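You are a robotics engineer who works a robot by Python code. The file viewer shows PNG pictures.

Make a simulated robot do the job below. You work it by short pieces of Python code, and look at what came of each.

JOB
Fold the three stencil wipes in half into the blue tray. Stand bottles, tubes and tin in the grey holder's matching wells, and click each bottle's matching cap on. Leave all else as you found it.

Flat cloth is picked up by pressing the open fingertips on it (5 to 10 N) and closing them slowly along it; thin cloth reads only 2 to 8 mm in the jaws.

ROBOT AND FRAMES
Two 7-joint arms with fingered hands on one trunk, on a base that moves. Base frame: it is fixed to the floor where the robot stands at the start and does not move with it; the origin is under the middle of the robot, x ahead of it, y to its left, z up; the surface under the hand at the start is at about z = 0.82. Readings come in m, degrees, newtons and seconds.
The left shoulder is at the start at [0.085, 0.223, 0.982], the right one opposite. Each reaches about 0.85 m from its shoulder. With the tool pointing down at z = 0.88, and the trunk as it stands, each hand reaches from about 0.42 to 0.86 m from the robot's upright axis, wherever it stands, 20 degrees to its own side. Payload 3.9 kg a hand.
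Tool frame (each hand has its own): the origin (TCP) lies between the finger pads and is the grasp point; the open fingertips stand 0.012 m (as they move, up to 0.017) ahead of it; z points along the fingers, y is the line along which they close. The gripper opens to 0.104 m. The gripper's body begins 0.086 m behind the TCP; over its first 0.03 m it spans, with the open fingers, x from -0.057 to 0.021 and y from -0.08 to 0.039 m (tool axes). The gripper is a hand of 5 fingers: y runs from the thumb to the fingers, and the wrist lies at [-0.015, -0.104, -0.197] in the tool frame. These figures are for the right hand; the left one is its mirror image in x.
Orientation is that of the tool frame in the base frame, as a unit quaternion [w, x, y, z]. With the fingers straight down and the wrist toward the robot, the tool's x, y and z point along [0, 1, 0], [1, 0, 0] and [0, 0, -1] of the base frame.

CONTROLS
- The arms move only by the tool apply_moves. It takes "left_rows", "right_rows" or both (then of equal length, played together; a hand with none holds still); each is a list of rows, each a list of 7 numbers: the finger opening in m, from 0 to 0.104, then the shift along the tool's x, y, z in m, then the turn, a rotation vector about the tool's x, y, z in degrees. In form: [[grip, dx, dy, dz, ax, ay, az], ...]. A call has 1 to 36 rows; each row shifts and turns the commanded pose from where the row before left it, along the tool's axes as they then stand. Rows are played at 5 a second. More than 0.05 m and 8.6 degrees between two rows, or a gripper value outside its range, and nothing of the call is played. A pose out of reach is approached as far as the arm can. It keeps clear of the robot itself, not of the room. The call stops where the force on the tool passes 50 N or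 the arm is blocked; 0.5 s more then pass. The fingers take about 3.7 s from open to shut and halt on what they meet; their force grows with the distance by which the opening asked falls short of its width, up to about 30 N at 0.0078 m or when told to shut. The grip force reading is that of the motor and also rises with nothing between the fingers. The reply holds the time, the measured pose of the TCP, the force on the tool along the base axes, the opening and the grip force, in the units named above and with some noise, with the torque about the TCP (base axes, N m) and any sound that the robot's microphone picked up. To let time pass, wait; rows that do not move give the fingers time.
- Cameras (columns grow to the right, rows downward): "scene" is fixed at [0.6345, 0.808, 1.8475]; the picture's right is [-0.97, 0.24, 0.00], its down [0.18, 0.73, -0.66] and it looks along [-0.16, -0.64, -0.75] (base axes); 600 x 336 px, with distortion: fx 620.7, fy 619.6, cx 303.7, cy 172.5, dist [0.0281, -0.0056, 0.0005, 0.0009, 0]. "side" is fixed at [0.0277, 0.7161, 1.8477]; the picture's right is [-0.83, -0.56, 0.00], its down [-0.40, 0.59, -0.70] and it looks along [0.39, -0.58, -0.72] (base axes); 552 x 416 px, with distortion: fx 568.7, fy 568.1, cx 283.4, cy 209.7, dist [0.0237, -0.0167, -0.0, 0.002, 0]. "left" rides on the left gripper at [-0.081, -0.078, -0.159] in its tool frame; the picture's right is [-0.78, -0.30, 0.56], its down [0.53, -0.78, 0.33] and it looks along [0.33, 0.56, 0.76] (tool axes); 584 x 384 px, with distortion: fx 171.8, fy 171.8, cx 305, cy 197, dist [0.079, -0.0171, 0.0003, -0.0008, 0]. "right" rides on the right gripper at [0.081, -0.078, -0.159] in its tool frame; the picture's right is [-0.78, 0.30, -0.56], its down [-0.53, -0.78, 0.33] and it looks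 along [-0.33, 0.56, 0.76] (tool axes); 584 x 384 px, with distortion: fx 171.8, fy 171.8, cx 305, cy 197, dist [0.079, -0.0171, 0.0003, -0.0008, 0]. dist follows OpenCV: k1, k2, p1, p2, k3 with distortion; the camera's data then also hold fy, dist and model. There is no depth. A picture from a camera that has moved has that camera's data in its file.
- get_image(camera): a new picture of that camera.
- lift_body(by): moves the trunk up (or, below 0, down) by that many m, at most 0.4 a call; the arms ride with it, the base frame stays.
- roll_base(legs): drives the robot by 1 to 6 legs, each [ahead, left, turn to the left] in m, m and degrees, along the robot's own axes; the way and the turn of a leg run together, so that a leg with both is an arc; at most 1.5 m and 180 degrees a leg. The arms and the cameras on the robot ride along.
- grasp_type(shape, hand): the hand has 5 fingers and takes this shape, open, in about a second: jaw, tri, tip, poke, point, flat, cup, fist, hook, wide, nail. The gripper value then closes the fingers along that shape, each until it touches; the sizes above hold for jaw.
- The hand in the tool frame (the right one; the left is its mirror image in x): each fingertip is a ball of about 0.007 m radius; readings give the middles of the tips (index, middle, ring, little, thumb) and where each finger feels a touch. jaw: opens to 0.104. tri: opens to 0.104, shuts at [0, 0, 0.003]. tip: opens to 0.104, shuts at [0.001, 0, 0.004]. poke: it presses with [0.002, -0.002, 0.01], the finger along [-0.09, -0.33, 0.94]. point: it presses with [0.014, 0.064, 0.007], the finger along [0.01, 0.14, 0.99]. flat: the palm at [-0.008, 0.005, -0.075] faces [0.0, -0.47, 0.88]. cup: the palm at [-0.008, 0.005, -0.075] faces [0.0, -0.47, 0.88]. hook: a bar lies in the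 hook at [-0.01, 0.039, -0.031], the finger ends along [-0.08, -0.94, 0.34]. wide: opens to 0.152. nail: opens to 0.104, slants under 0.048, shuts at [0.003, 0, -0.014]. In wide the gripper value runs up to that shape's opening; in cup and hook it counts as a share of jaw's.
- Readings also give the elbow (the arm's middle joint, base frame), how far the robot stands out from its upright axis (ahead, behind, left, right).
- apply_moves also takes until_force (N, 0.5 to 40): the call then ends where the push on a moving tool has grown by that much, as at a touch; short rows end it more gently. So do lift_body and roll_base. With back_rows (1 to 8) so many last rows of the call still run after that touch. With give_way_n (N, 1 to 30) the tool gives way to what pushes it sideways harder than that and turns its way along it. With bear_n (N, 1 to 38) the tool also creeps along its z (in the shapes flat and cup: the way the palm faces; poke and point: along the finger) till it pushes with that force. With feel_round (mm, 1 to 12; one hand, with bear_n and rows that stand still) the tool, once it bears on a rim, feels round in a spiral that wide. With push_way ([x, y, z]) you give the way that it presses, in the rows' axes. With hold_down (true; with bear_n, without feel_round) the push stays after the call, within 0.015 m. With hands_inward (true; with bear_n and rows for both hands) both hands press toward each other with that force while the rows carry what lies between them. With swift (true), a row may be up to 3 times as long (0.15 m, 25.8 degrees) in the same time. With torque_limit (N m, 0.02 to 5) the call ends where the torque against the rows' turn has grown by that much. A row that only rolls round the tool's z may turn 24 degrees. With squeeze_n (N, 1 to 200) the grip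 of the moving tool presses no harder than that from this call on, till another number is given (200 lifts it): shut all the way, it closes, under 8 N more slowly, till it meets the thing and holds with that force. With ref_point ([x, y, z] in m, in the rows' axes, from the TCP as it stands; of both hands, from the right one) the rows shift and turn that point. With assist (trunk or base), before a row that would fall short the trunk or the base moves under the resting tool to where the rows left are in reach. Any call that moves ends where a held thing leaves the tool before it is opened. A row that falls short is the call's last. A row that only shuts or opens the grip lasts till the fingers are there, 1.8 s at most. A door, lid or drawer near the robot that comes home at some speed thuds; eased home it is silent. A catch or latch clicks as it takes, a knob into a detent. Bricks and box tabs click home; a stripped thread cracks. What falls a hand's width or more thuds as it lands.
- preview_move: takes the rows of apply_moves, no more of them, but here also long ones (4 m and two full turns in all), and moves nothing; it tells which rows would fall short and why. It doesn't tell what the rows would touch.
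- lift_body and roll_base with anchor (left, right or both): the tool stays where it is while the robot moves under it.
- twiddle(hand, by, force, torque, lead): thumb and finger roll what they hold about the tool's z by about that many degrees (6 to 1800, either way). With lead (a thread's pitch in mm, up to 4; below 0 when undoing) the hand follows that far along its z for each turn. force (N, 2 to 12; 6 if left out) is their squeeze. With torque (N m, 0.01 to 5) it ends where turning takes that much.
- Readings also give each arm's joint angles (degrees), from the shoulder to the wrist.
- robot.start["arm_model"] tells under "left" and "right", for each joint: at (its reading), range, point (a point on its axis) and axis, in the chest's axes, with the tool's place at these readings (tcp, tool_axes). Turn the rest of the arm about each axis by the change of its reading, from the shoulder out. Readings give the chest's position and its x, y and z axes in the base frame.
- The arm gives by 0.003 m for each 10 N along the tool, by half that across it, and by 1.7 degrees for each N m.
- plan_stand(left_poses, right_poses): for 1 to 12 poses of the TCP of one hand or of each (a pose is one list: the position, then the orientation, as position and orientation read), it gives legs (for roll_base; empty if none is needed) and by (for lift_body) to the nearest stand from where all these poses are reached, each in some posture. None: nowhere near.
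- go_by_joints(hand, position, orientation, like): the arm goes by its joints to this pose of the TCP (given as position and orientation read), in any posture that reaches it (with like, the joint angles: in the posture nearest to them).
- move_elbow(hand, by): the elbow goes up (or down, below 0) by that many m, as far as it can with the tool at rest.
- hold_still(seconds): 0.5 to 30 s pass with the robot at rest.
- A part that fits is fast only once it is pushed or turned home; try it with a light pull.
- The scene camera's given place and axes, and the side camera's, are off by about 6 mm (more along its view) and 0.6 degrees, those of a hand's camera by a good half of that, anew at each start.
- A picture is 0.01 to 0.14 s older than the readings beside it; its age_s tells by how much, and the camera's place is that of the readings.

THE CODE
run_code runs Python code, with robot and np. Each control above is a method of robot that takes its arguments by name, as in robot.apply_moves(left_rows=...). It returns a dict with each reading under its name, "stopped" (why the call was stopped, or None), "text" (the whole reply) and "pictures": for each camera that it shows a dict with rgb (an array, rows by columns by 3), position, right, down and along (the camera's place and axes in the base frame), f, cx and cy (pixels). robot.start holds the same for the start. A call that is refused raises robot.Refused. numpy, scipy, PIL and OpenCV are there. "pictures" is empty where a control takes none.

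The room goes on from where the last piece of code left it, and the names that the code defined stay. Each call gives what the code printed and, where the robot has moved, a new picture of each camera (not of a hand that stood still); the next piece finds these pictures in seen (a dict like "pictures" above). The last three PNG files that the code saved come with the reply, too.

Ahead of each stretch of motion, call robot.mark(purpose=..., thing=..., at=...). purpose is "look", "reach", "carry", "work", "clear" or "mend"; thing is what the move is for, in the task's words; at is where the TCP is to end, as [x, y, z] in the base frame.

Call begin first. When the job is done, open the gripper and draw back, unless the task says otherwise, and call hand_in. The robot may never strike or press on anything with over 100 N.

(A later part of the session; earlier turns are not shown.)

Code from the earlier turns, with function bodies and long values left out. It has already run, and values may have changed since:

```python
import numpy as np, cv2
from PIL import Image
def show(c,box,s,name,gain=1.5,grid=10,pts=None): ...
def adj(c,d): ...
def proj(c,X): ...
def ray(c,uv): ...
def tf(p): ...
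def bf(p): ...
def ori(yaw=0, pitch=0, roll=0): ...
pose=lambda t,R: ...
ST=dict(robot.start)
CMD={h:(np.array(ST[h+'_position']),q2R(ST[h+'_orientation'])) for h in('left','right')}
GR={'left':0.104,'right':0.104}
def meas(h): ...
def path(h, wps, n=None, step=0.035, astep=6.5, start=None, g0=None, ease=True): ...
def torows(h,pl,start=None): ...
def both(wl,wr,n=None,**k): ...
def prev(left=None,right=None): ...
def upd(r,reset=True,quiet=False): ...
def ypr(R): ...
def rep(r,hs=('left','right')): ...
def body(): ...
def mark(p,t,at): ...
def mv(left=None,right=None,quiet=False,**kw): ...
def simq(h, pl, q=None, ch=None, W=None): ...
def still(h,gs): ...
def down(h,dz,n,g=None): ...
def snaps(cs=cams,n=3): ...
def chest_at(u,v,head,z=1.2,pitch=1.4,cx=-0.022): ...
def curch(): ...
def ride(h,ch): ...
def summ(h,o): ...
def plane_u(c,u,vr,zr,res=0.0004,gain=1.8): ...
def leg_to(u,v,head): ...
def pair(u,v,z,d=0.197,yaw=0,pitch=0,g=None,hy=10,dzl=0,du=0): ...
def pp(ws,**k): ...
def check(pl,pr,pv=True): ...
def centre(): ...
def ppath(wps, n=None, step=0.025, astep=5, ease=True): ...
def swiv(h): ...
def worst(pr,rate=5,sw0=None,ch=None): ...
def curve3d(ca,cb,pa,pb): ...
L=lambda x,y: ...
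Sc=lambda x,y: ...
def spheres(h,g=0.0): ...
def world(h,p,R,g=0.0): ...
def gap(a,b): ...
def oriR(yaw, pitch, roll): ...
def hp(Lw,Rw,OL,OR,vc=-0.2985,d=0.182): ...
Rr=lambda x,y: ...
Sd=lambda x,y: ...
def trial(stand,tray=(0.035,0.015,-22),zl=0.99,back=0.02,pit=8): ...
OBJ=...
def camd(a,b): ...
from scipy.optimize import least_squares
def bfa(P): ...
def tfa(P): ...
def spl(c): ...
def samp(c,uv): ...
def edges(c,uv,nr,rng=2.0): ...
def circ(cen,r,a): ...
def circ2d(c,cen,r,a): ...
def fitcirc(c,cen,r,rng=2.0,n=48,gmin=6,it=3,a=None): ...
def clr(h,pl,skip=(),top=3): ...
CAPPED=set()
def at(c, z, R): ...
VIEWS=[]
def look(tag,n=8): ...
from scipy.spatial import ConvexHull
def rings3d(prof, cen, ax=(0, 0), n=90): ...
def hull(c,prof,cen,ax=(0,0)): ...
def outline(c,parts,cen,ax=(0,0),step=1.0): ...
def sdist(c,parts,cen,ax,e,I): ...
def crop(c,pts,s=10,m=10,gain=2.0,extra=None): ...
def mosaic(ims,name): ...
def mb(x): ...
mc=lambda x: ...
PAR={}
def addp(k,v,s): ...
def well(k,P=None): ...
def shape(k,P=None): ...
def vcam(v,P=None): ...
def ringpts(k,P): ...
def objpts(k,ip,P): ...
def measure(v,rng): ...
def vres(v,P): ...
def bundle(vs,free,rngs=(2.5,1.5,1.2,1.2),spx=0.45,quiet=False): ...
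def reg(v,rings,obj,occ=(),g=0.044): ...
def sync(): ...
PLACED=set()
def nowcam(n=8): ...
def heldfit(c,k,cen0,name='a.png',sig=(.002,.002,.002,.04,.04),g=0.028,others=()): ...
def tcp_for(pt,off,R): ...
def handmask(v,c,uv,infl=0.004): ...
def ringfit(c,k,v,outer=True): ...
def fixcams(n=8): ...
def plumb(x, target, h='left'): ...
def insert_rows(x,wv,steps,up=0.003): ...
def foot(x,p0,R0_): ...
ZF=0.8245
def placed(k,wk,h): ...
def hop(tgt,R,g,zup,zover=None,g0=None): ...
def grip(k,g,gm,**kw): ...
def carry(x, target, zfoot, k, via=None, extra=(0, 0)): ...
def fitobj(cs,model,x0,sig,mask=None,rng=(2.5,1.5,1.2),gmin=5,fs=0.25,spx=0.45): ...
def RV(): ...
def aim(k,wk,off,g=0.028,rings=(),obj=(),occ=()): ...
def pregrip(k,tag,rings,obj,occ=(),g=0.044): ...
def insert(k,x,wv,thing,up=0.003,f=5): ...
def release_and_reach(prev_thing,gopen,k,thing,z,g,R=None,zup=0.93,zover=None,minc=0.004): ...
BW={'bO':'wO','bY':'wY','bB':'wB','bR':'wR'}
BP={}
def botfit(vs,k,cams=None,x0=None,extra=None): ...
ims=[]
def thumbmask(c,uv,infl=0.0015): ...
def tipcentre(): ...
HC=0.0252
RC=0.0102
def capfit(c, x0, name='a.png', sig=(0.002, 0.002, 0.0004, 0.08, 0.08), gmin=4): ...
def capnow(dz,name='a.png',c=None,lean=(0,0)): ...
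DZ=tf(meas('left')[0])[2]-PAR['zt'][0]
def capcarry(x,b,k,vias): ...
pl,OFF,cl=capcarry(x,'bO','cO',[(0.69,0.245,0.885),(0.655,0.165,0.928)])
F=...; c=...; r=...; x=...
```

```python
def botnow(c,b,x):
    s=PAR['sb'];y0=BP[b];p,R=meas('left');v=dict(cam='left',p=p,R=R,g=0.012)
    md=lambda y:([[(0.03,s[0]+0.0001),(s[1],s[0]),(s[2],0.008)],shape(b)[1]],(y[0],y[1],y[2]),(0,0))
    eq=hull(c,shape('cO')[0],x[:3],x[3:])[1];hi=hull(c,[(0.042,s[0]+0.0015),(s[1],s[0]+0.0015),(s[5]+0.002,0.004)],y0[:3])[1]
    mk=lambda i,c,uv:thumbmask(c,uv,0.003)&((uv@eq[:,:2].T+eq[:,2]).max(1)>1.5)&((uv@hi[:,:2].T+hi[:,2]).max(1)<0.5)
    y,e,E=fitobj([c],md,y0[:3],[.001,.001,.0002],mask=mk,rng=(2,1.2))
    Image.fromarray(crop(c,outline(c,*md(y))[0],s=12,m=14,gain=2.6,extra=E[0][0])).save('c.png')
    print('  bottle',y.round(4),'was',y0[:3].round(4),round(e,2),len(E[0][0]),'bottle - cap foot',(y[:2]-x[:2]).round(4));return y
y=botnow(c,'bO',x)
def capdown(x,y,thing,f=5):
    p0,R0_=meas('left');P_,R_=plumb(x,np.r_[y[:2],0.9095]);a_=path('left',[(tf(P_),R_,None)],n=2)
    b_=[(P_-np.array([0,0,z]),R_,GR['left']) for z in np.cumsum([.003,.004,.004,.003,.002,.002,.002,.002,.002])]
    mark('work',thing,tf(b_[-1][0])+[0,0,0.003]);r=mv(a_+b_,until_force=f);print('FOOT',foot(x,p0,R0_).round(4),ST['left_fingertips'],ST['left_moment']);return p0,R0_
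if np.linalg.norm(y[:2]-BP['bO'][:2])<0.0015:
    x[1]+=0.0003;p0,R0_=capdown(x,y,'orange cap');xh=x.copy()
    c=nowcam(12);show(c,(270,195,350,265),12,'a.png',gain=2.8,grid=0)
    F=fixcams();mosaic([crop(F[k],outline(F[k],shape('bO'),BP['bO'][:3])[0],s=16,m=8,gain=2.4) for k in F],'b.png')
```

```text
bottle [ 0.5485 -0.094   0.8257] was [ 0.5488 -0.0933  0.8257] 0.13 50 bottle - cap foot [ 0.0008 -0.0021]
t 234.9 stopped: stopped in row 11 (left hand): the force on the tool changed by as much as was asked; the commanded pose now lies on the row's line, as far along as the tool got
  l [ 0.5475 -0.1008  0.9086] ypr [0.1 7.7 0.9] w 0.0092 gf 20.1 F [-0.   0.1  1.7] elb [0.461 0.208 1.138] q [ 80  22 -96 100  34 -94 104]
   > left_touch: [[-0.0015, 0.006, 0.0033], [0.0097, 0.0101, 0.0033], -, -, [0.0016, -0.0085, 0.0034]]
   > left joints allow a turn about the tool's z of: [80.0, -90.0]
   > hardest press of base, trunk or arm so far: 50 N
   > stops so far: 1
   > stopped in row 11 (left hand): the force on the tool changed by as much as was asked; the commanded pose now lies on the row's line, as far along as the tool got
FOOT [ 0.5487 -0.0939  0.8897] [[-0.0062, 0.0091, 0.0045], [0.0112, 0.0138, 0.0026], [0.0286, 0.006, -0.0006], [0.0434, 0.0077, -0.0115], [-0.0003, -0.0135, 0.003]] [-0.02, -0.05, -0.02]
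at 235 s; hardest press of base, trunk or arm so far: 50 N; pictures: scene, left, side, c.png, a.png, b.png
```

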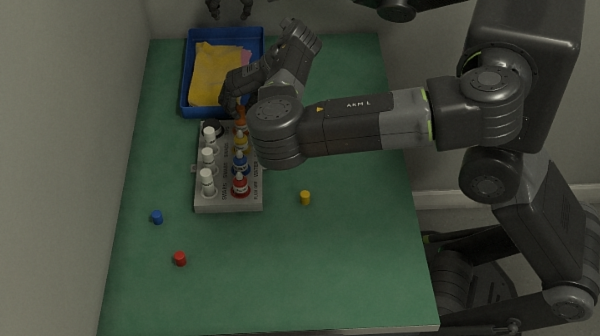

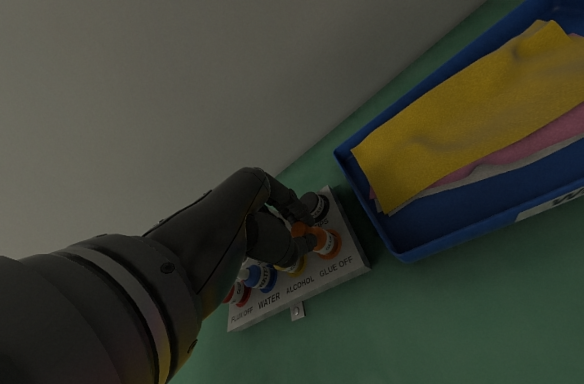

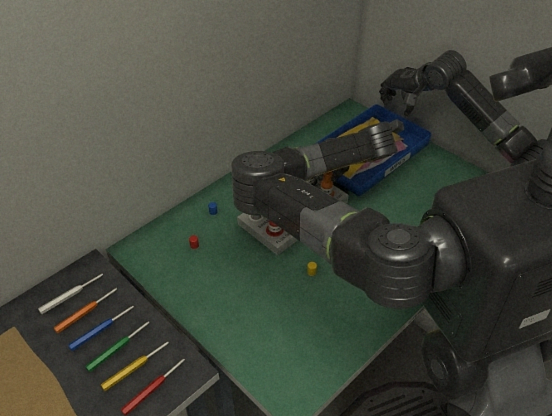

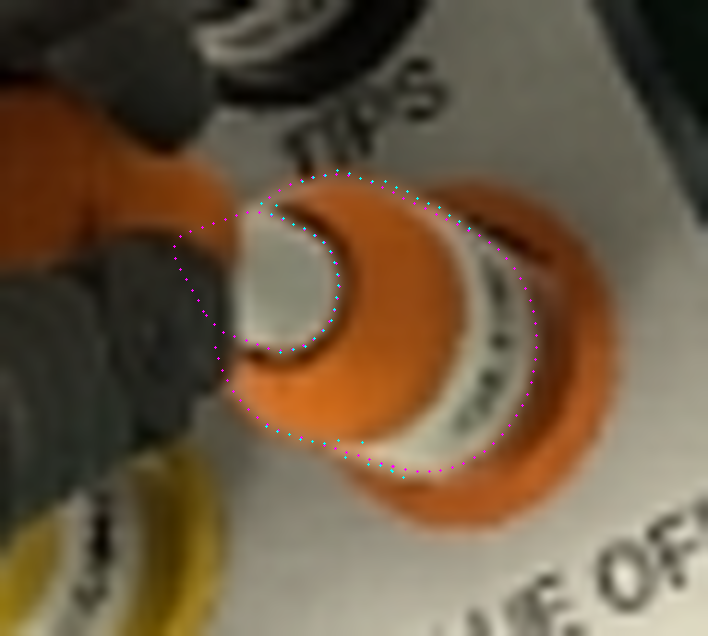

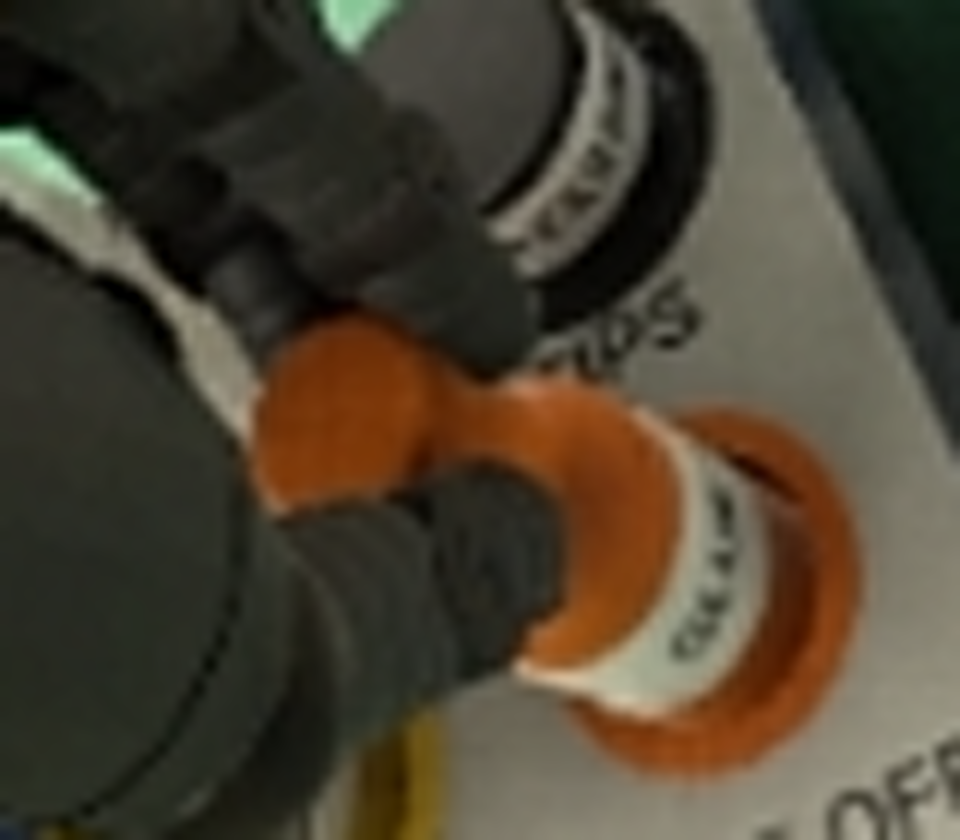

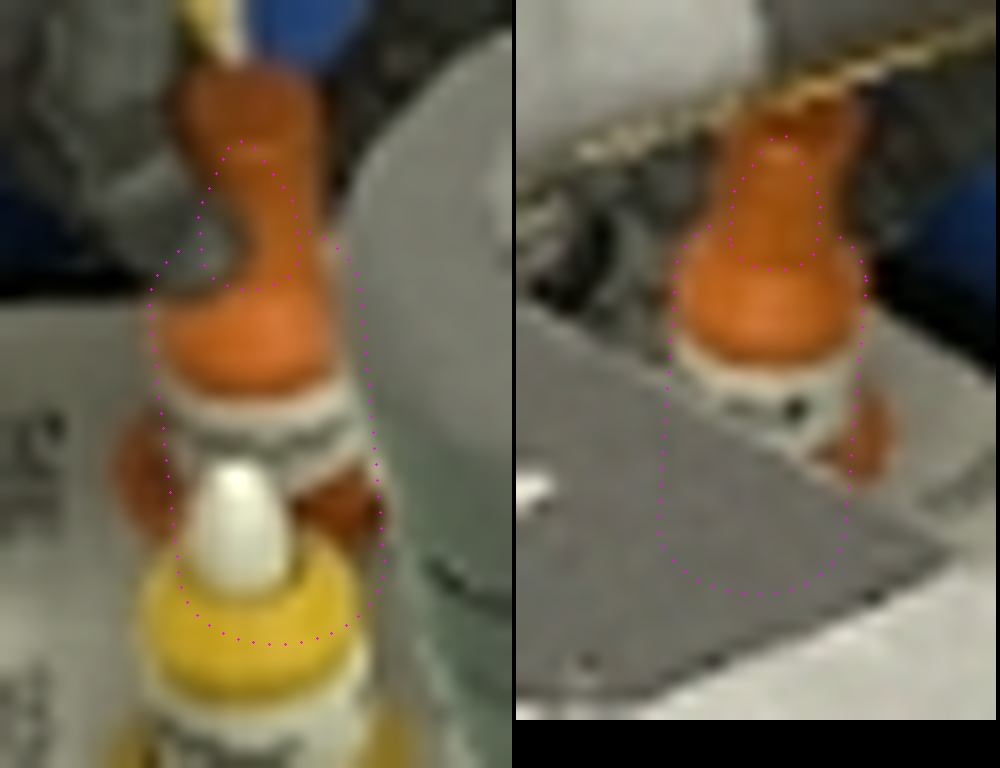

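```python
print(r['text'])
def topfit(c,cen,name='a.png',z=None):
    a=np.linspace(0,2*np.pi,60,endpoint=False);x=np.array(cen[:2],float);z=cen[2]
    for rg in(2.5,1.5,1.1):
        uv,nr=circ2d(c,(*x,z),RC-0.0004,a);e,g=edges(c,uv,nr,rg);m=(g>3)&thumbmask(c,uv)
        s=least_squares(lambda y:((proj(c,circ((y[0],y[1],z),RC-0.0004,a[m]))-e[m])*nr[m]).sum(1),x,loss='cauchy',f_scale=0.25,x_scale=1e-3);x=s.x
    Image.fromarray(crop(c,proj(c,circ((*x,z),RC-0.0004,a)),s=14,m=22,gain=2.8,extra=e[m])).save(name);return x,m.sum()
t,n=topfit(c,(*y[:2],0.8897+HC));print(t.round(4),n,'top - bottle axis',(t-y[:2]).round(4));print(tipcentre(),tf(meas('left')[0]+meas('left')[1]@np.r_[tipcentre()[0],0.004]))
```

```text
time_s: 232.0
left_position: [0.5185, -0.2035, 0.9311]
left_orientation: [0.015, 0.772, 0.635, 0.018]
left_wrist_force: [-0.3, 0.2, -0.2]
left_moment: [-0.04, -0.04, -0.02]
left_gripper_width: 0.0089
left_gripper_force: 19.7
left_shape: jaw
left_fingertips: [[-0.0062, 0.0091, 0.0045], [0.011, 0.0153, 0.0038], [0.0286, 0.006, -0.0006], [0.0434, 0.0077, -0.0115], [0.0009, -0.0108, 0.0019]]
left_touch: [[-0.0016, 0.0072, 0.0037], [0.0103, 0.0109, 0.0034], -, -, [0.0018, -0.0074, 0.0025]]
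left_joint angles: [81.5, 23.2, -91.8, 100.0, 41.1, -93.5, 99.7]
left_elbow: [0.497, 0.122, 1.149]
right_position: [0.4877, -0.4966, 0.952]
right_orientation: [0.132, 0.76, 0.634, -0.052]
right_wrist_force: [-0.8, 0.3, -0.1]
right_moment: [-0.04, -0.11, 0.0]
right_gripper_width: 0.0485
right_gripper_force: 0.1
right_shape: jaw
right_fingertips: [[0.006, 0.0318, 0.0046], [-0.011, 0.0317, 0.0046], [-0.0272, 0.0311, -0.0002], [-0.043, 0.0338, -0.0112], [-0.0001, -0.033, 0.0028]]
right_joint angles: [50.4, 17.6, -27.3, 79.5, 23.5, -72.1, -4.5]
right_elbow: [0.092, -0.386, 1.009]
left joints allow a turn about the tool's z of: [230.0, -100.0]
trunk travel left (down, up): [-0.316, 0.075]
robot x, y, heading: [0.0458, 0.0205, -33.8]
stands out: [0.72, 0.36, 0.39, 0.39]
chest position: [0.0272, 0.0335, 1.2019]
chest axes: [[0.8316, -0.5549, -0.024], [0.555, 0.8318, 0.0002], [0.0198, -0.0135, 0.9997]]
hardest press of base, trunk or arm so far: 50 N
stops so far: 1
[ 0.5484 -0.0934] 42 top - bottle axis [-0.0001  0.0006]
(array([0.0056, 0.0001]), np.float64(0.014812180438356828)) [ 0.5482 -0.0952  0.9047]
at 235 s; hardest press of base, trunk or arm so far: 50 N; pictures: a.png
```

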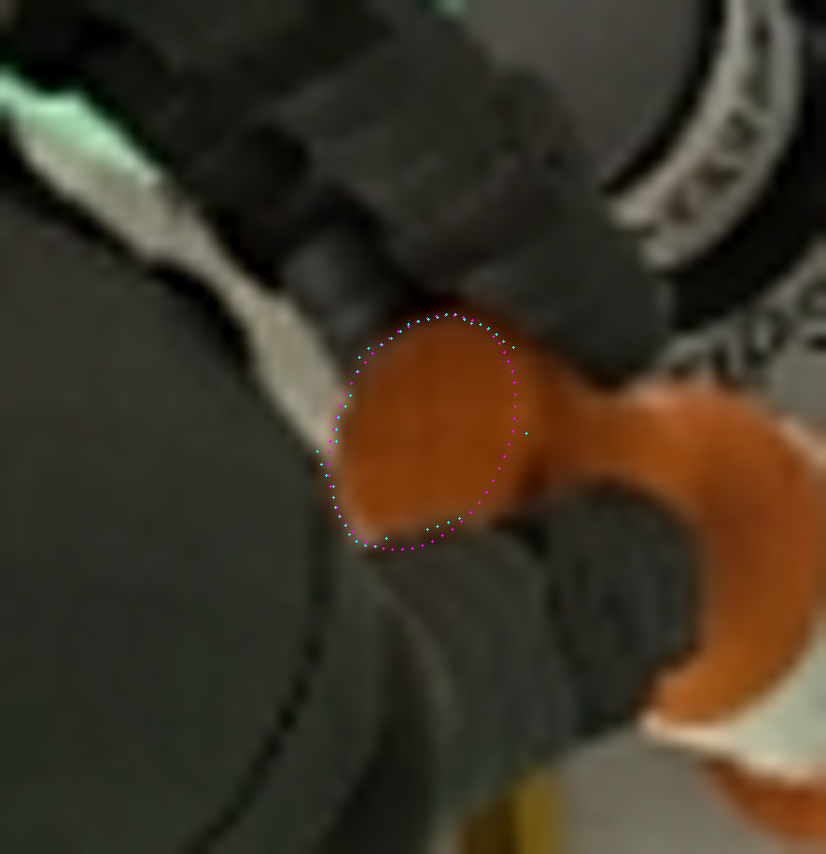

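```python
def press(N,n=5):
    R=CMD['left'][1];pw=R.T@np.array([0,0,-1.0]);r=mv(still('left',[GR['left']]*n),bear_n=N,push_way=[float(a) for a in pw])
    print('FOOT',foot(xh,p0,R0_).round(4),ST['left_fingertips']);return r
r=press(18)
```

```text
t 236.2 stopped: None
  l [ 0.5483 -0.1021  0.9041] ypr [0.2 8.2 0.7] w 0.01 gf 19.8 F [-0.2  1.4 16.3] elb [0.46  0.207 1.134] q [ 79  21 -96  99  33 -93 104]
   > left_mean force: [0.01, 0.81, 11.51]
   > left_touch: [[-0.002, 0.005, 0.0026], [0.0096, 0.0104, 0.0019], -, -, [0.002, -0.0082, 0.0026]]
   > right_mean force: [-0.75, 0.55, -0.19]
   > left joints allow a turn about the tool's z of: [80.0, -90.0]
   > heard: snap
   > hardest press of base, trunk or arm so far: 50 N
   > stops so far: 1
FOOT [ 0.5496 -0.0953  0.8852] [[-0.0063, 0.0083, 0.004], [0.0112, 0.0138, 0.0026], [0.0286, 0.006, -0.0006], [0.0434, 0.0077, -0.0115], [-0.0011, -0.0123, 0.0024]]
at 236 s; hardest press of base, trunk or arm so far: 50 N; pictures: scene, left, side
```

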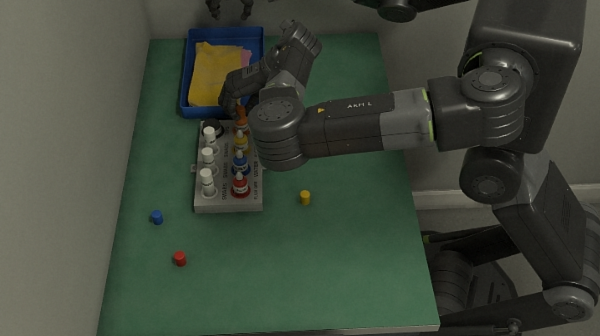

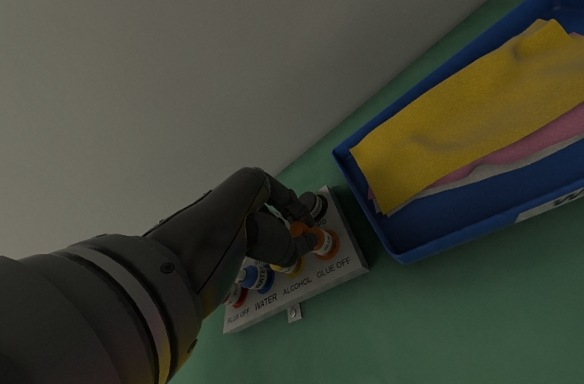

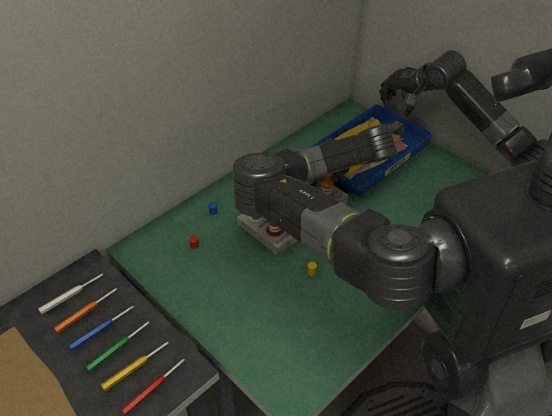

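```python
def botz(c,b,name='c.png'):
    # height of the bottle from its label and shoulder edges, its axis kept at the known place
    y0=BP[b];s=PAR['sb'];a=np.radians(np.linspace(170,300,27));out=[];ee=[]
    a=np.linspace(0,2*np.pi,72,endpoint=False);az=np.arctan2(*(tf(c['position'])-y0[:3])[[1,0]]);a=az+np.radians(np.linspace(-15,60,16))
    zs=np.arange(0.025,0.072,0.00025)
    I=np.array([samp(c,proj(c,circ((y0[0],y0[1],y0[2]+z),s[0],a))).mean(0) for z in zs])
    sat=I.min(1)/I.max(1);m=np.nonzero(sat>(sat.max()+np.median(sat[:8]))/2)[0]
    return round(zs[m[0]],4),round(zs[m[-1]],4)
c=nowcam();z0=botz(c,'bO');print('label from..to',z0)
def pull(dz=0.014):
    p,R=meas('left');Fz=ST['left_wrist_force'][2];CMD['left']=(p-np.array([0,0,0.0003*max(Fz,0)]),R)
    r=mv(down('left',-dz,3));CMD['left']=meas('left');return r
mark('work','orange cap',tf(meas('left')[0])+[0,0,0.008])
r=pull()
c2=nowcam();print('label from..to',botz(c2,'bO'))
mosaic([crop(k,np.array([[285,210],[340,255]]),s=8,m=8,gain=2.8) for k in(c,c2)],'a.png')
```

```text
label from..to (np.float64(0.028), np.float64(0.0455))
t 237.1 stopped: None
  l [ 0.5475 -0.101   0.9091] ypr [0.1 7.6 0.9] w 0.0092 gf 19.6 F [-0.6 -0.2 -0.7] elb [0.461 0.209 1.136] q [ 80  22 -95 100  34 -94 104]
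   > left_touch: [[-0.0014, 0.0052, 0.0025], [0.0091, 0.0107, 0.0026], -, -, [0.0012, -0.0084, 0.0032]]
   > left joints allow a turn about the tool's z of: [240.0, -90.0]
   > hardest press of base, trunk or arm so far: 50 N
   > stops so far: 1
label from..to (np.float64(0.0323), np.float64(0.0498))
at 237 s; hardest press of base, trunk or arm so far: 50 N; pictures: scene, left, side, a.png
```

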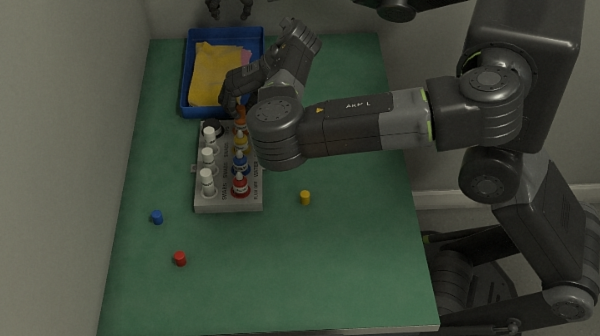

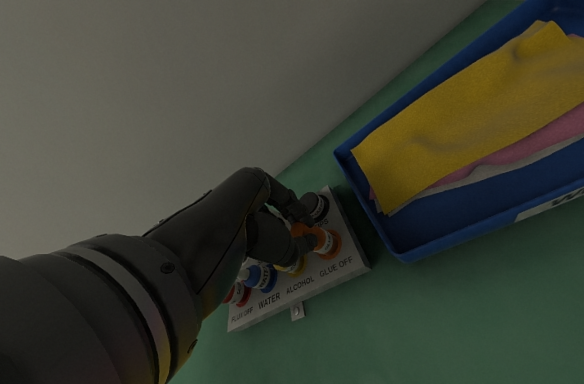

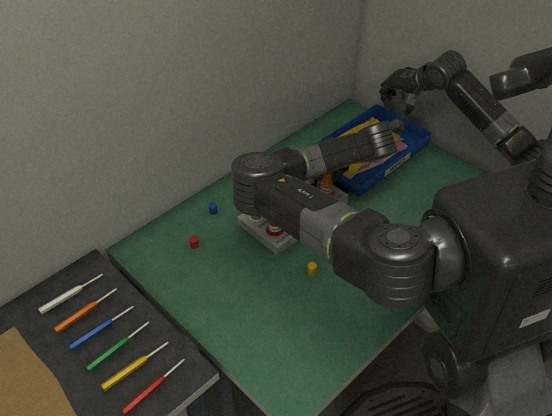

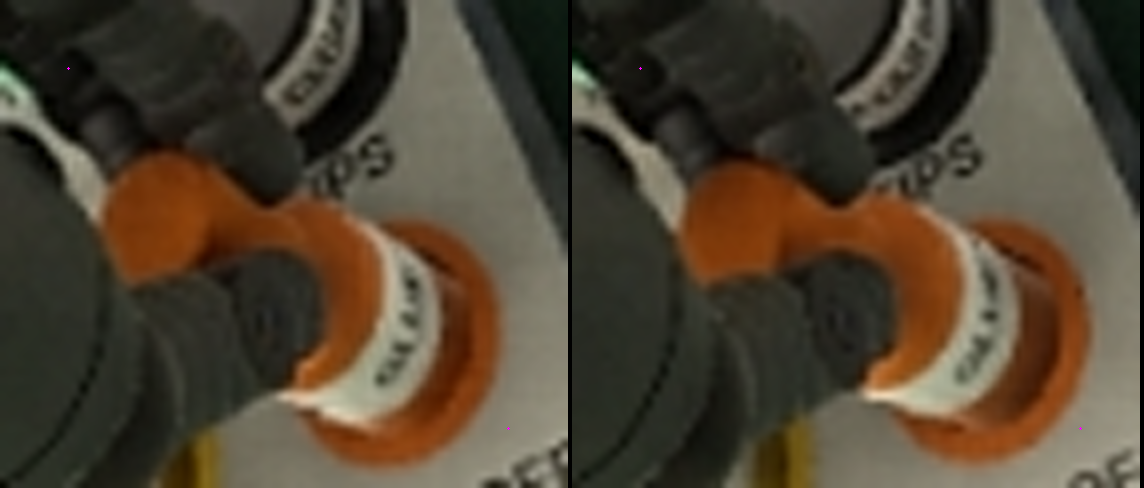

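```python
r=mv(down('left',0.0055,2));print('label',botz(nowcam(),'bO'))
CAPPED.add('bO');PLACED.add('cO');del OBJ['cO'];XG=np.array([0.0025,0,0])
def tocap(k,R,vias,gopen=0.034,g=0.038):
    tgt=at(PAR[k],0.8385,R);p0=tf(CMD['left'][0]);g_=GR['left'];GR['left']=gopen
    pl=path('left',[(np.r_[p0[:2],0.929],None,None)]+[(np.array(q),R_,g) for q,R_ in vias]+[(np.r_[tgt[:2],0.870],R,g)],step=0.038,ease=False)
    pl+=[(bf(tgt+[0,0,dz]),R,g) for dz in(0.02,0.011,0.004,0)];GR['left']=g_;return pl,tgt
for yaw in(0,-15,-30):
    R=ori(yaw,2,0);pl,tgt=tocap('cY',R,[((0.52,-0.075,0.942),ori(yaw*0.2,6,0)),((0.44,0.055,0.915),R)]);check(pl,None);print(yaw,clr('left',pl,top=4))
```

```text
t 237.9 stopped: None
  l [ 0.548  -0.1014  0.9063] ypr [0.2 7.7 0.8] w 0.0089 gf 19.6 F [-0.2 -0.1  3.4] elb [0.46  0.208 1.134] q [ 79  22 -96 100  34 -94 104]
   > left_touch: [[-0.0016, 0.0049, 0.0033], [0.009, 0.0103, 0.0032], -, -, [0.0005, -0.0081, 0.003]]
   > left joints allow a turn about the tool's z of: [80.0, -90.0]
   > hardest press of base, trunk or arm so far: 50 N
   > stops so far: 1
label (np.float64(0.03), np.float64(0.0475))
    left err 0.000 margin [ 89  46  40   2 126  13  55] elbow v 0.213..0.388 z>1.11 end [  66   52 -107  138   16  -96  117] [0.41 0.39 1.11]
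PREVIEW every row is in reach
left fingertips at the last pose, as now bent (base frame): [[0.433, 0.007, 0.835], [0.443, 0.022, 0.837], [0.437, 0.04, 0.839], [0.442, 0.054, 0.851], [0.413, 0.016, 0.836]]
0 {'cY': 0.008, 'bO': 0.0144, 'bY': 0.0248, 'bB': 0.0379}
    left err 0.000 margin [ 88  46  38   1 126  19  69] elbow v 0.214..0.422 z>1.12 end [  67   59 -109  139   11  -82  103] [0.4  0.42 1.12]
PREVIEW every row is in reach
left fingertips at the last pose, as now bent (base frame): [[0.43, 0.006, 0.835], [0.444, 0.017, 0.837], [0.443, 0.037, 0.839], [0.451, 0.049, 0.852], [0.414, 0.02, 0.836]]
-15 {'cY': 0.008, 'bO': 0.0144, 'bY': 0.0249, 'bB': 0.0353}
    left err 0.000 margin [ 88  46  38   1 127  21  71] elbow v 0.216..0.453 z>1.13 end [  67   66 -109  139   10  -66   89] [0.38 0.45 1.13]
PREVIEW every row is in reach
left fingertips at the last pose, as now bent (base frame): [[0.427, 0.005, 0.836], [0.443, 0.013, 0.837], [0.448, 0.032, 0.84], [0.459, 0.042, 0.852], [0.415, 0.023, 0.836]]
-30 {'cY': 0.008, 'bO': 0.0144, 'bY': 0.0251, 'bB': 0.0341}
at 238 s; hardest press of base, trunk or arm so far: 50 N; pictures: scene, side
```

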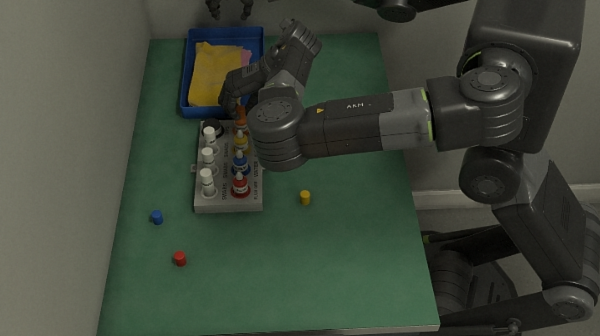

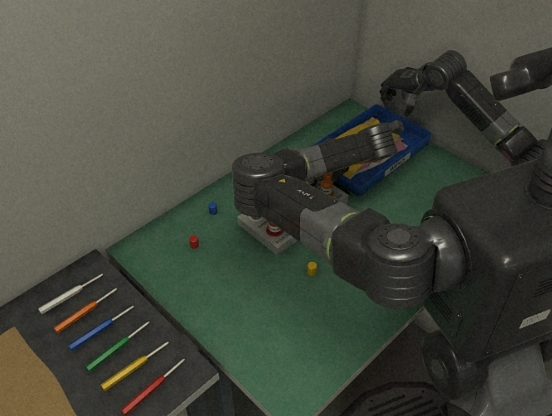

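```python
for yaw,pit,rol in[(-10,0,0),(-10,-3,0),(-15,-3,3),(-20,-3,0)]:
    R=ori(yaw,pit,rol);tgt=at(PAR['cY'],0.8385,R);p0=tf(CMD['left'][0]);g_=GR['left'];GR['left']=0.034
    pl=path('left',[(np.r_[p0[:2],0.929],None,None),((0.515,-0.085,0.940),ori(-3,5,0),0.036),((0.452,0.0,0.903),ori(yaw,pit,rol),0.038),(np.r_[tgt[:2]+[0.002,-0.006],0.864],R,0.038)],step=0.038,ease=False)
    pl+=[(bf(tgt+[0,0,dz]),R,0.038) for dz in(0.019,0.011,0.004,0)];GR['left']=g_
    o=simq('left',pl);print(yaw,pit,rol,[int(q[0][3]) for q in o],[int(q[0][5]) for q in o],clr('left',pl,top=4))
```

```text
-10 0 0 [102, 111, 117, 124, 129, 134, 138, 140, 141, 140, 139, 138] [-94, -96, -96, -95, -92, -92, -90, -88, -87, -86, -85, -85] {'cY': 0.0081, 'bO': 0.0131, 'bY': 0.0247, 'bB': 0.0382}
-10 -3 0 [102, 111, 117, 123, 127, 132, 136, 139, 140, 139, 138, 137] [-94, -96, -96, -94, -91, -90, -89, -86, -85, -84, -84, -83] {'cY': 0.0082, 'bO': 0.0131, 'bY': 0.0244, 'bB': 0.0374}
-15 -3 3 [102, 111, 117, 122, 127, 132, 136, 139, 139, 138, 138, 137] [-94, -96, -95, -93, -90, -90, -88, -86, -85, -84, -83, -83] {'cY': 0.0082, 'bO': 0.0131, 'bY': 0.0241, 'bB': 0.0373}
-20 -3 0 [102, 111, 118, 124, 128, 133, 137, 140, 140, 139, 138, 137] [-94, -96, -93, -89, -83, -82, -81, -77, -76, -76, -75, -75] {'cY': 0.0082, 'bO': 0.0131, 'bY': 0.0231, 'bB': 0.0355}
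at 238 s; hardest press of base, trunk or arm so far: 50 N; pictures: none, as the robot has not moved
```

```python
R=RY=ori(-10,0,0);tgt=at(PAR['cY'],0.8385,R);p0=tf(CMD['left'][0])
mark('clear','orange cap',p0);mv(still('left',[0.034]),quiet=True)
pl=path('left',[(np.r_[p0[:2],0.929],None,None),((0.515,-0.085,0.940),ori(-3,5,0),0.036),((0.452,0.0,0.903),R,0.038),(np.r_[tgt[:2]+[0.004,-0.012],0.868],R,0.038),(np.r_[tgt[:2],0.861],R,0.038)],step=0.036,ease=False)
mark('reach','yellow cap',tgt);r=mv(pl)
err=tfa(meas('left')[0]-CMD['left'][0]);print('err',err.round(4))
look('hcY');v=reg(VIEWS[-1],[],['cY'],g=0.038);xx=heldfit(adj(v['raw'],PAR['dL']),'cY',(*PAR['cY'],PAR['zt'][0]),sig=(.002,.002,.0001,.002,.002),g=0.038)
if np.linalg.norm(err)<0.004 and not r['stopped']:
    p,Rm=meas('left');t2=at(xx[:2],0.8385,R)-err
    r=mv(path('left',[(t2,R,0.038)],n=3))
    x=pregrip('cY','gcY',[],['cY'],g=0.038)
```

```text
t 241.7 stopped: None
  l [0.4145 0.097  0.8615] ypr [-9.9 -0.   0.2] w 0.0374 gf 0.0 F [-0.4  0.3 -0.2] elb [0.404 0.411 1.126] q [  69   58 -105  142   20  -88  105]
   > left joints allow a turn about the tool's z of: [70.0, -60.0]
   > hardest press of base, trunk or arm so far: 50 N
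   > stops so far: 1
err [0.0002 0.0004 0.0005]
  base centre [0.4141 0.0985 0.8203] tilt deg [0. 0.] res 0.2 62  in tool [ 0.0012 -0.0007  0.0412]
t 243.4 stopped: None
  l [0.4141 0.0956 0.8389] ypr [-9.9 -0.   0.2] w 0.0374 gf 0.0 F [-0.2  0.2  0. ] elb [0.405 0.405 1.118] q [  68   56 -108  139   16  -87  107]
   > left joints allow a turn about the tool's z of: [70.0, -70.0]
   > hardest press of base, trunk or arm so far: 50 N
   > stops so far: 1
{'tray': (0.099, 286), 'hO': (0.15, 765), 'gO': (0.176, 638), 'wO': (0.107, 118), 'gY': (0.169, 359), 'wY': (0.142, 201), 'gB': (0.148, 194), 'wB': (0.103, 283), 'gR': (0.129, 272), 'wR': (0.103, 368), 'gT2': (0.111, 534), 'w3': (0.103, 140), 'gT3': (0.144, 116), 'w2': (0.094, 148), 'gT1': (0.097, 209), 'w1': (0.087, 138), 'gtin': (0.139, 80), 'wK': (0.066, 18), 'gcO': (0.155, 193), 'hcY': (0.198, 53), 'gcY': (0.189, 53), 'scene': (0.128, 1008), 'side': (0.163, 815)}
  base centre [0.4141 0.0989 0.8203] tilt deg [0. 0.] res 0.19 75  in tool [ 0.0032 -0.0005  0.0186]
at 243 s; hardest press of base, trunk or arm so far: 50 N; pictures: scene, left, side, a.png
```

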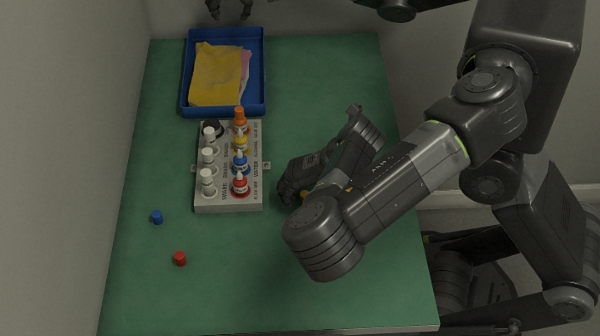

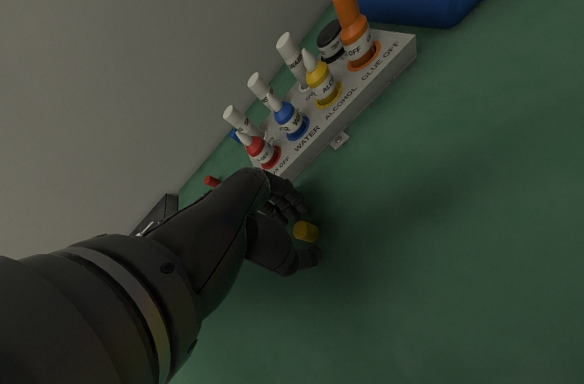

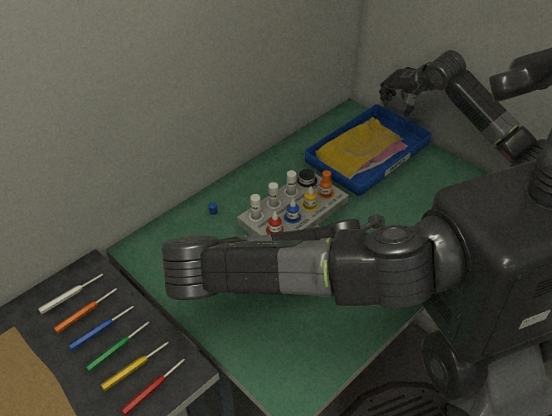

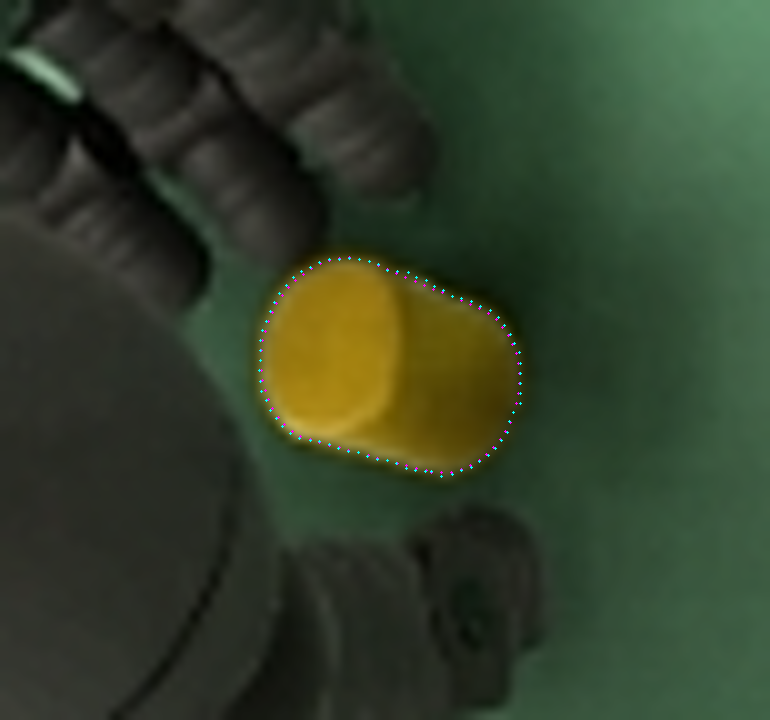

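```python
def capgrip(sq=14):
    global DZ
    r=mv(still('left',[0.0]),squeeze_n=sq,quiet=True);print(' w',ST['left_gripper_width'],'f',ST['left_gripper_force'],ST['left_fingertips'],[l for l in r['text'].split('\n') if 'left_touch' in l or 'heard' in l])
    DZ=tf(meas('left')[0])[2]-PAR['zt'][0];return capnow(DZ,name='g.png')
def capcarry(x,b,k,vias,first=(0,0,0.02)):
    target=np.r_[BP[b][:2],0.9125];P_,R_=plumb(x,target);e_=tfa(CMD['left'][0]-meas('left')[0]);tg=tf(P_)-e_;p0=tf(CMD['left'][0]);dz=p0[2]-x[2]
    d=np.r_[tg[:2]-vias[-1][:2],0];d/=np.linalg.norm(d)
    w=[(p0+first,CMD['left'][1],None)]+[(np.array(q)+[0,0,dz],None,None) for q in vias]+[(tg-d*0.025+[0,0,0.011],R_,None),(tg,R_,None)]
    pl=path('left',w,step=0.038);p,R=meas('left');off=R.T@(bf(x[:3])-p)
    ft=np.array([tf(a+b_@off) for a,b_,g in pl]);ft=np.vstack([ft[i]*(1-s)+ft[i+1]*s for i in range(len(ft)-1) for s in np.linspace(0,1,5)]);dm={}
    for j,(c_,r_,zt_) in OBJ.items():
        if j not in(k,b):
            zt_=zt_+(0.006 if j in CAPPED else 0);dr=np.linalg.norm(ft[:,:2]-np.array(c_),axis=1)-r_-0.0102;dz_=ft[:,2]-zt_;dm[j]=round(float(np.where((dr>0)&(dz_>0),np.hypot(dr,dz_),np.maximum(dr,dz_)).min()),3)
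    hc=clr('left',[(a,b_,0.018) for a,b_,g in pl],skip=[k])
    o=simq('left',pl);print(' held clear',dict(sorted(dm.items(),key=lambda a:a[1])[:3]),'hand clear',hc,'other hand',round(min(gap(a,CMD['right']) for a in pl),3),len(pl),'J4',int(max(q[0][3] for q in o)))
    return pl,off,min(min(dm.values()),min(hc.values()))
x=capgrip()
x[3]+=np.radians(3);x[0]-=0.0007
pl,OFF,cl=capcarry(x,'bY','cY',[(0.45,0.04,0.885),(0.487,0.005,0.92)],first=(0.005,-0.006,0.016))
if cl>0.007 and ST['left_gripper_force']>8:
    mark('carry','yellow cap',tf(pl[-1][0])-[0,0,0.024]);r=mv(pl);print(ST['left_fingertips'])
    c=look('cY',12);x=capnow(DZ,c=c);y=botnow(c,'bY',x);F=fixcams()
    mosaic([crop(F[k],np.vstack([outline(F[k],shape('cO'),x[:3],x[3:])[0],outline(F[k],shape('bO'),y[:3])[0]]),s=16,m=6,gain=2.4) for k in F],'b.png')
```

```text
w 0.0104 f 9.9 [[-0.0068, 0.0121, 0.0035], [0.0124, 0.0131, 0.0048], [0.0279, 0.0055, 0.0], [0.043, 0.0091, -0.0126], [-0.0003, -0.0136, 0.0037]] ['left_touch: [[-0.003, 0.009, 0.0045], [0.0091, 0.0092, 0.0039], -, -, [0.0012, -0.0091, 0.0025]]']
  cap foot [0.4144 0.099  0.8205] lean [1.6 2.9] res 0.13 50 15 grip centre in tool [0.0043 0.     0.0049] tips say [0.0034 0.001 ] 0.0151
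 held clear {'bB': 0.028, 'bO': 0.034, 'T2': 0.043} hand clear {'bY': 0.0119, 'bB': 0.0266, 'bO': 0.0322} other hand 0.108 7 J4 139
t 247.2 stopped: None
  l [ 0.5482 -0.0396  0.932 ] ypr [-9.7  4.   3.8] w 0.0107 gf 9.9 F [-0.3  0.1 -0.3] elb [0.462 0.283 1.162] q [ 84  35 -95 111  39 -88  92]
   > left_touch: [[-0.0017, 0.0089, 0.0046], [0.0101, 0.0098, 0.0032], -, -, [0.0028, -0.0083, 0.0027]]
   > left joints allow a turn about the tool's z of: [230.0, -100.0]
   > hardest press of base, trunk or arm so far: 50 N
   > stops so far: 1
[[-0.0065, 0.0107, 0.0043], [0.0117, 0.0138, 0.0045], [0.0279, 0.0055, 0.0], [0.043, 0.0091, -0.0126], [-0.0003, -0.0129, 0.0025]]
  cap foot [ 0.5497 -0.0339  0.9134] lean [-0.5 -0.9] res 0.13 43 13 grip centre in tool [0.0053 0.0001 0.005 ] tips say [0.0045 0.001 ] 0.0147
  bottle [ 0.5483 -0.0342  0.8257] was [ 0.5488 -0.0343  0.8257] 0.18 51 bottle - cap foot [-0.0014 -0.0003]
at 247 s; hardest press of base, trunk or arm so far: 50 N; pictures: scene, left, side, a.png, c.png, b.png
```

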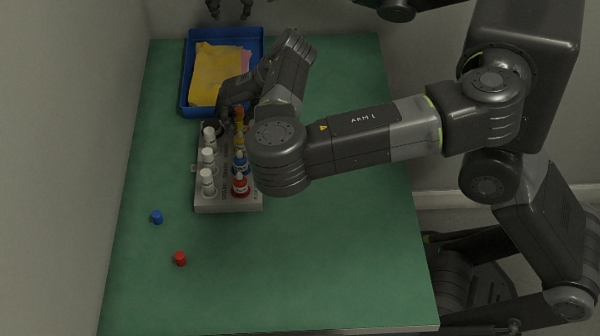

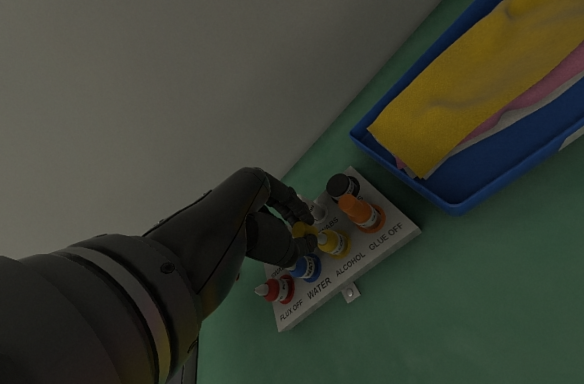

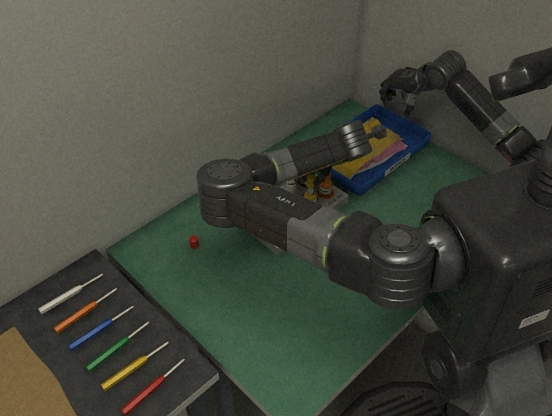

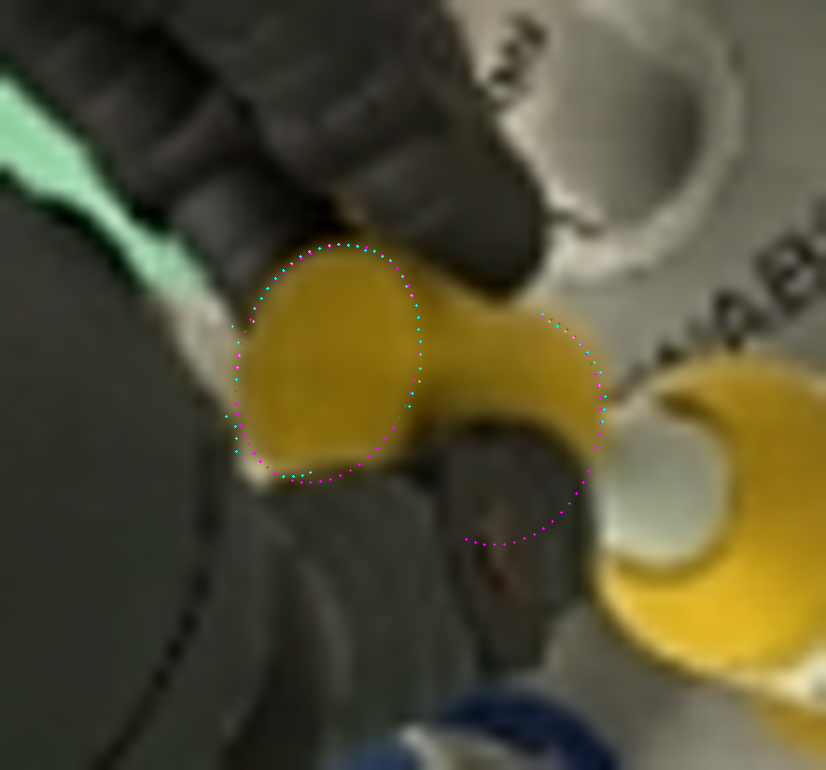

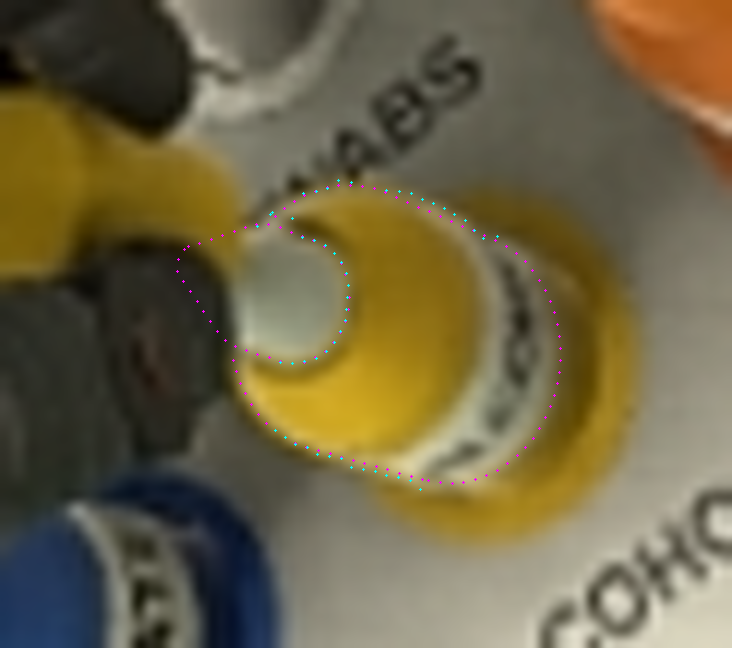

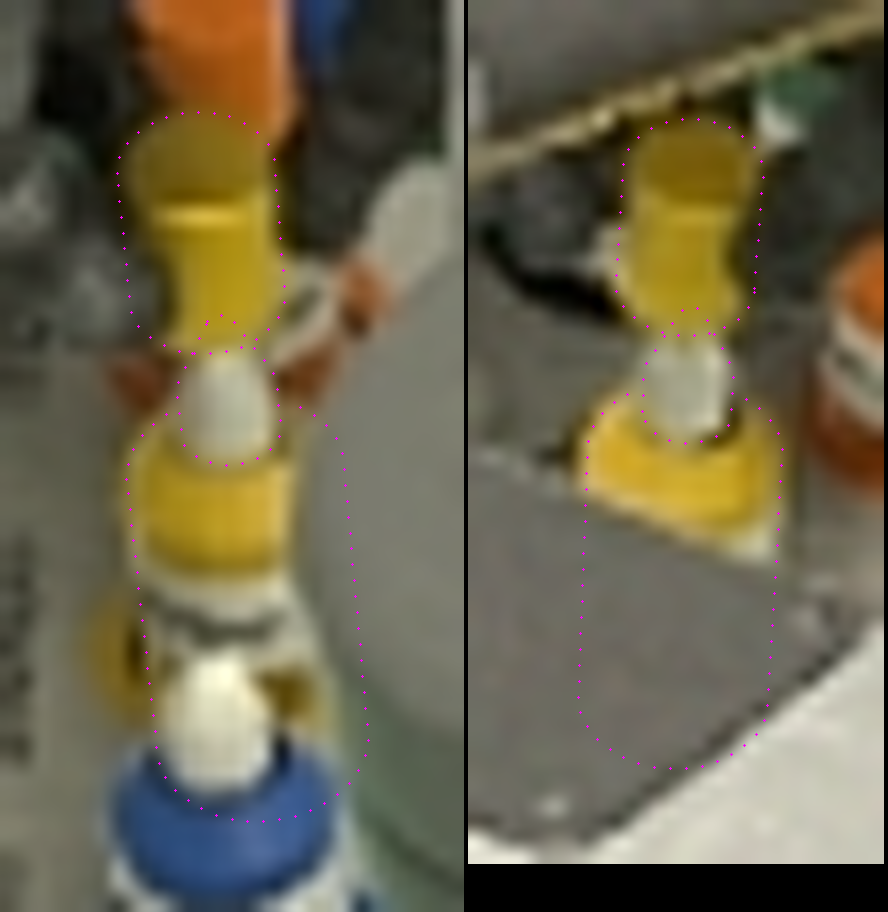

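```python
def press(N,n=5,**kw):
    R=CMD['left'][1];pw=R.T@np.array([0,0,-1.0]);r=mv(still('left',[GR['left']]*n),bear_n=N,push_way=[float(a) for a in pw],**kw)
    print('FOOT',foot(xh,p0,R0_).round(4),ST['left_fingertips']);return r
p0,R0_=capdown(x,y,'yellow cap');xh=x.copy()
if foot(xh,p0,R0_)[2]<0.892:
    r=press(18,squeeze_n=20)
    c=nowcam();print('label',botz(c,'bY'));show(c,(270,195,350,265),10,'a.png',gain=2.8,grid=0)
```

```text
t 250.1 stopped: stopped in row 11 (left hand): the force on the tool changed by as much as was asked; the commanded pose now lies on the row's line, as far along as the tool got
  l [ 0.5471 -0.0398  0.9083] ypr [-9.9  3.8  3.1] w 0.0107 gf 13.9 F [-0.   0.2  2.1] elb [0.46  0.283 1.147] q [ 81  35 -96 110  36 -86  93]
   > left_touch: [[-0.0017, 0.0064, 0.0038], [0.0102, 0.0101, 0.0046], -, -, [0.0026, -0.0086, 0.0031]]
   > left joints allow a turn about the tool's z of: [230.0, -100.0]
   > hardest press of base, trunk or arm so far: 50 N
   > stops so far: 1
   > stopped in row 11 (left hand): the force on the tool changed by as much as was asked; the commanded pose now lies on the row's line, as far along as the tool got
FOOT [ 0.5485 -0.0343  0.8897] [[-0.0069, 0.0099, 0.0031], [0.0105, 0.0141, 0.0035], [0.0279, 0.0055, 0.0], [0.043, 0.0091, -0.0126], [-0.0004, -0.0139, 0.0029]] [0.0, -0.02, -0.01]
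t 251.3 stopped: None
  l [ 0.5472 -0.0405  0.9044] ypr [-9.9  4.2  2.8] w 0.0096 gf 19.9 F [-0.5  0.4 16. ] elb [0.458 0.284 1.144] q [ 80  35 -96 110  35 -85  93]
   > left_mean force: [-0.3, 0.03, 10.75]
   > left_touch: [[-0.003, 0.0064, 0.003], [0.01, 0.0099, 0.0042], -, -, [0.0005, -0.0082, 0.0032]]
   > right_mean force: [-0.31, 0.47, 0.39]
   > left joints allow a turn about the tool's z of: [230.0, -100.0]
   > heard: snap
   > hardest press of base, trunk or arm so far: 50 N
   > stops so far: 1
FOOT [ 0.5487 -0.0351  0.8857] [[-0.0057, 0.009, 0.0038], [0.0125, 0.0141, 0.004], [0.0279, 0.0055, 0.0], [0.043, 0.0091, -0.0126], [0.0009, -0.012, 0.0031]]
label (np.float64(0.0298), np.float64(0.0483))
at 251 s; hardest press of base, trunk or arm so far: 50 N; pictures: scene, left, side, a.png
```

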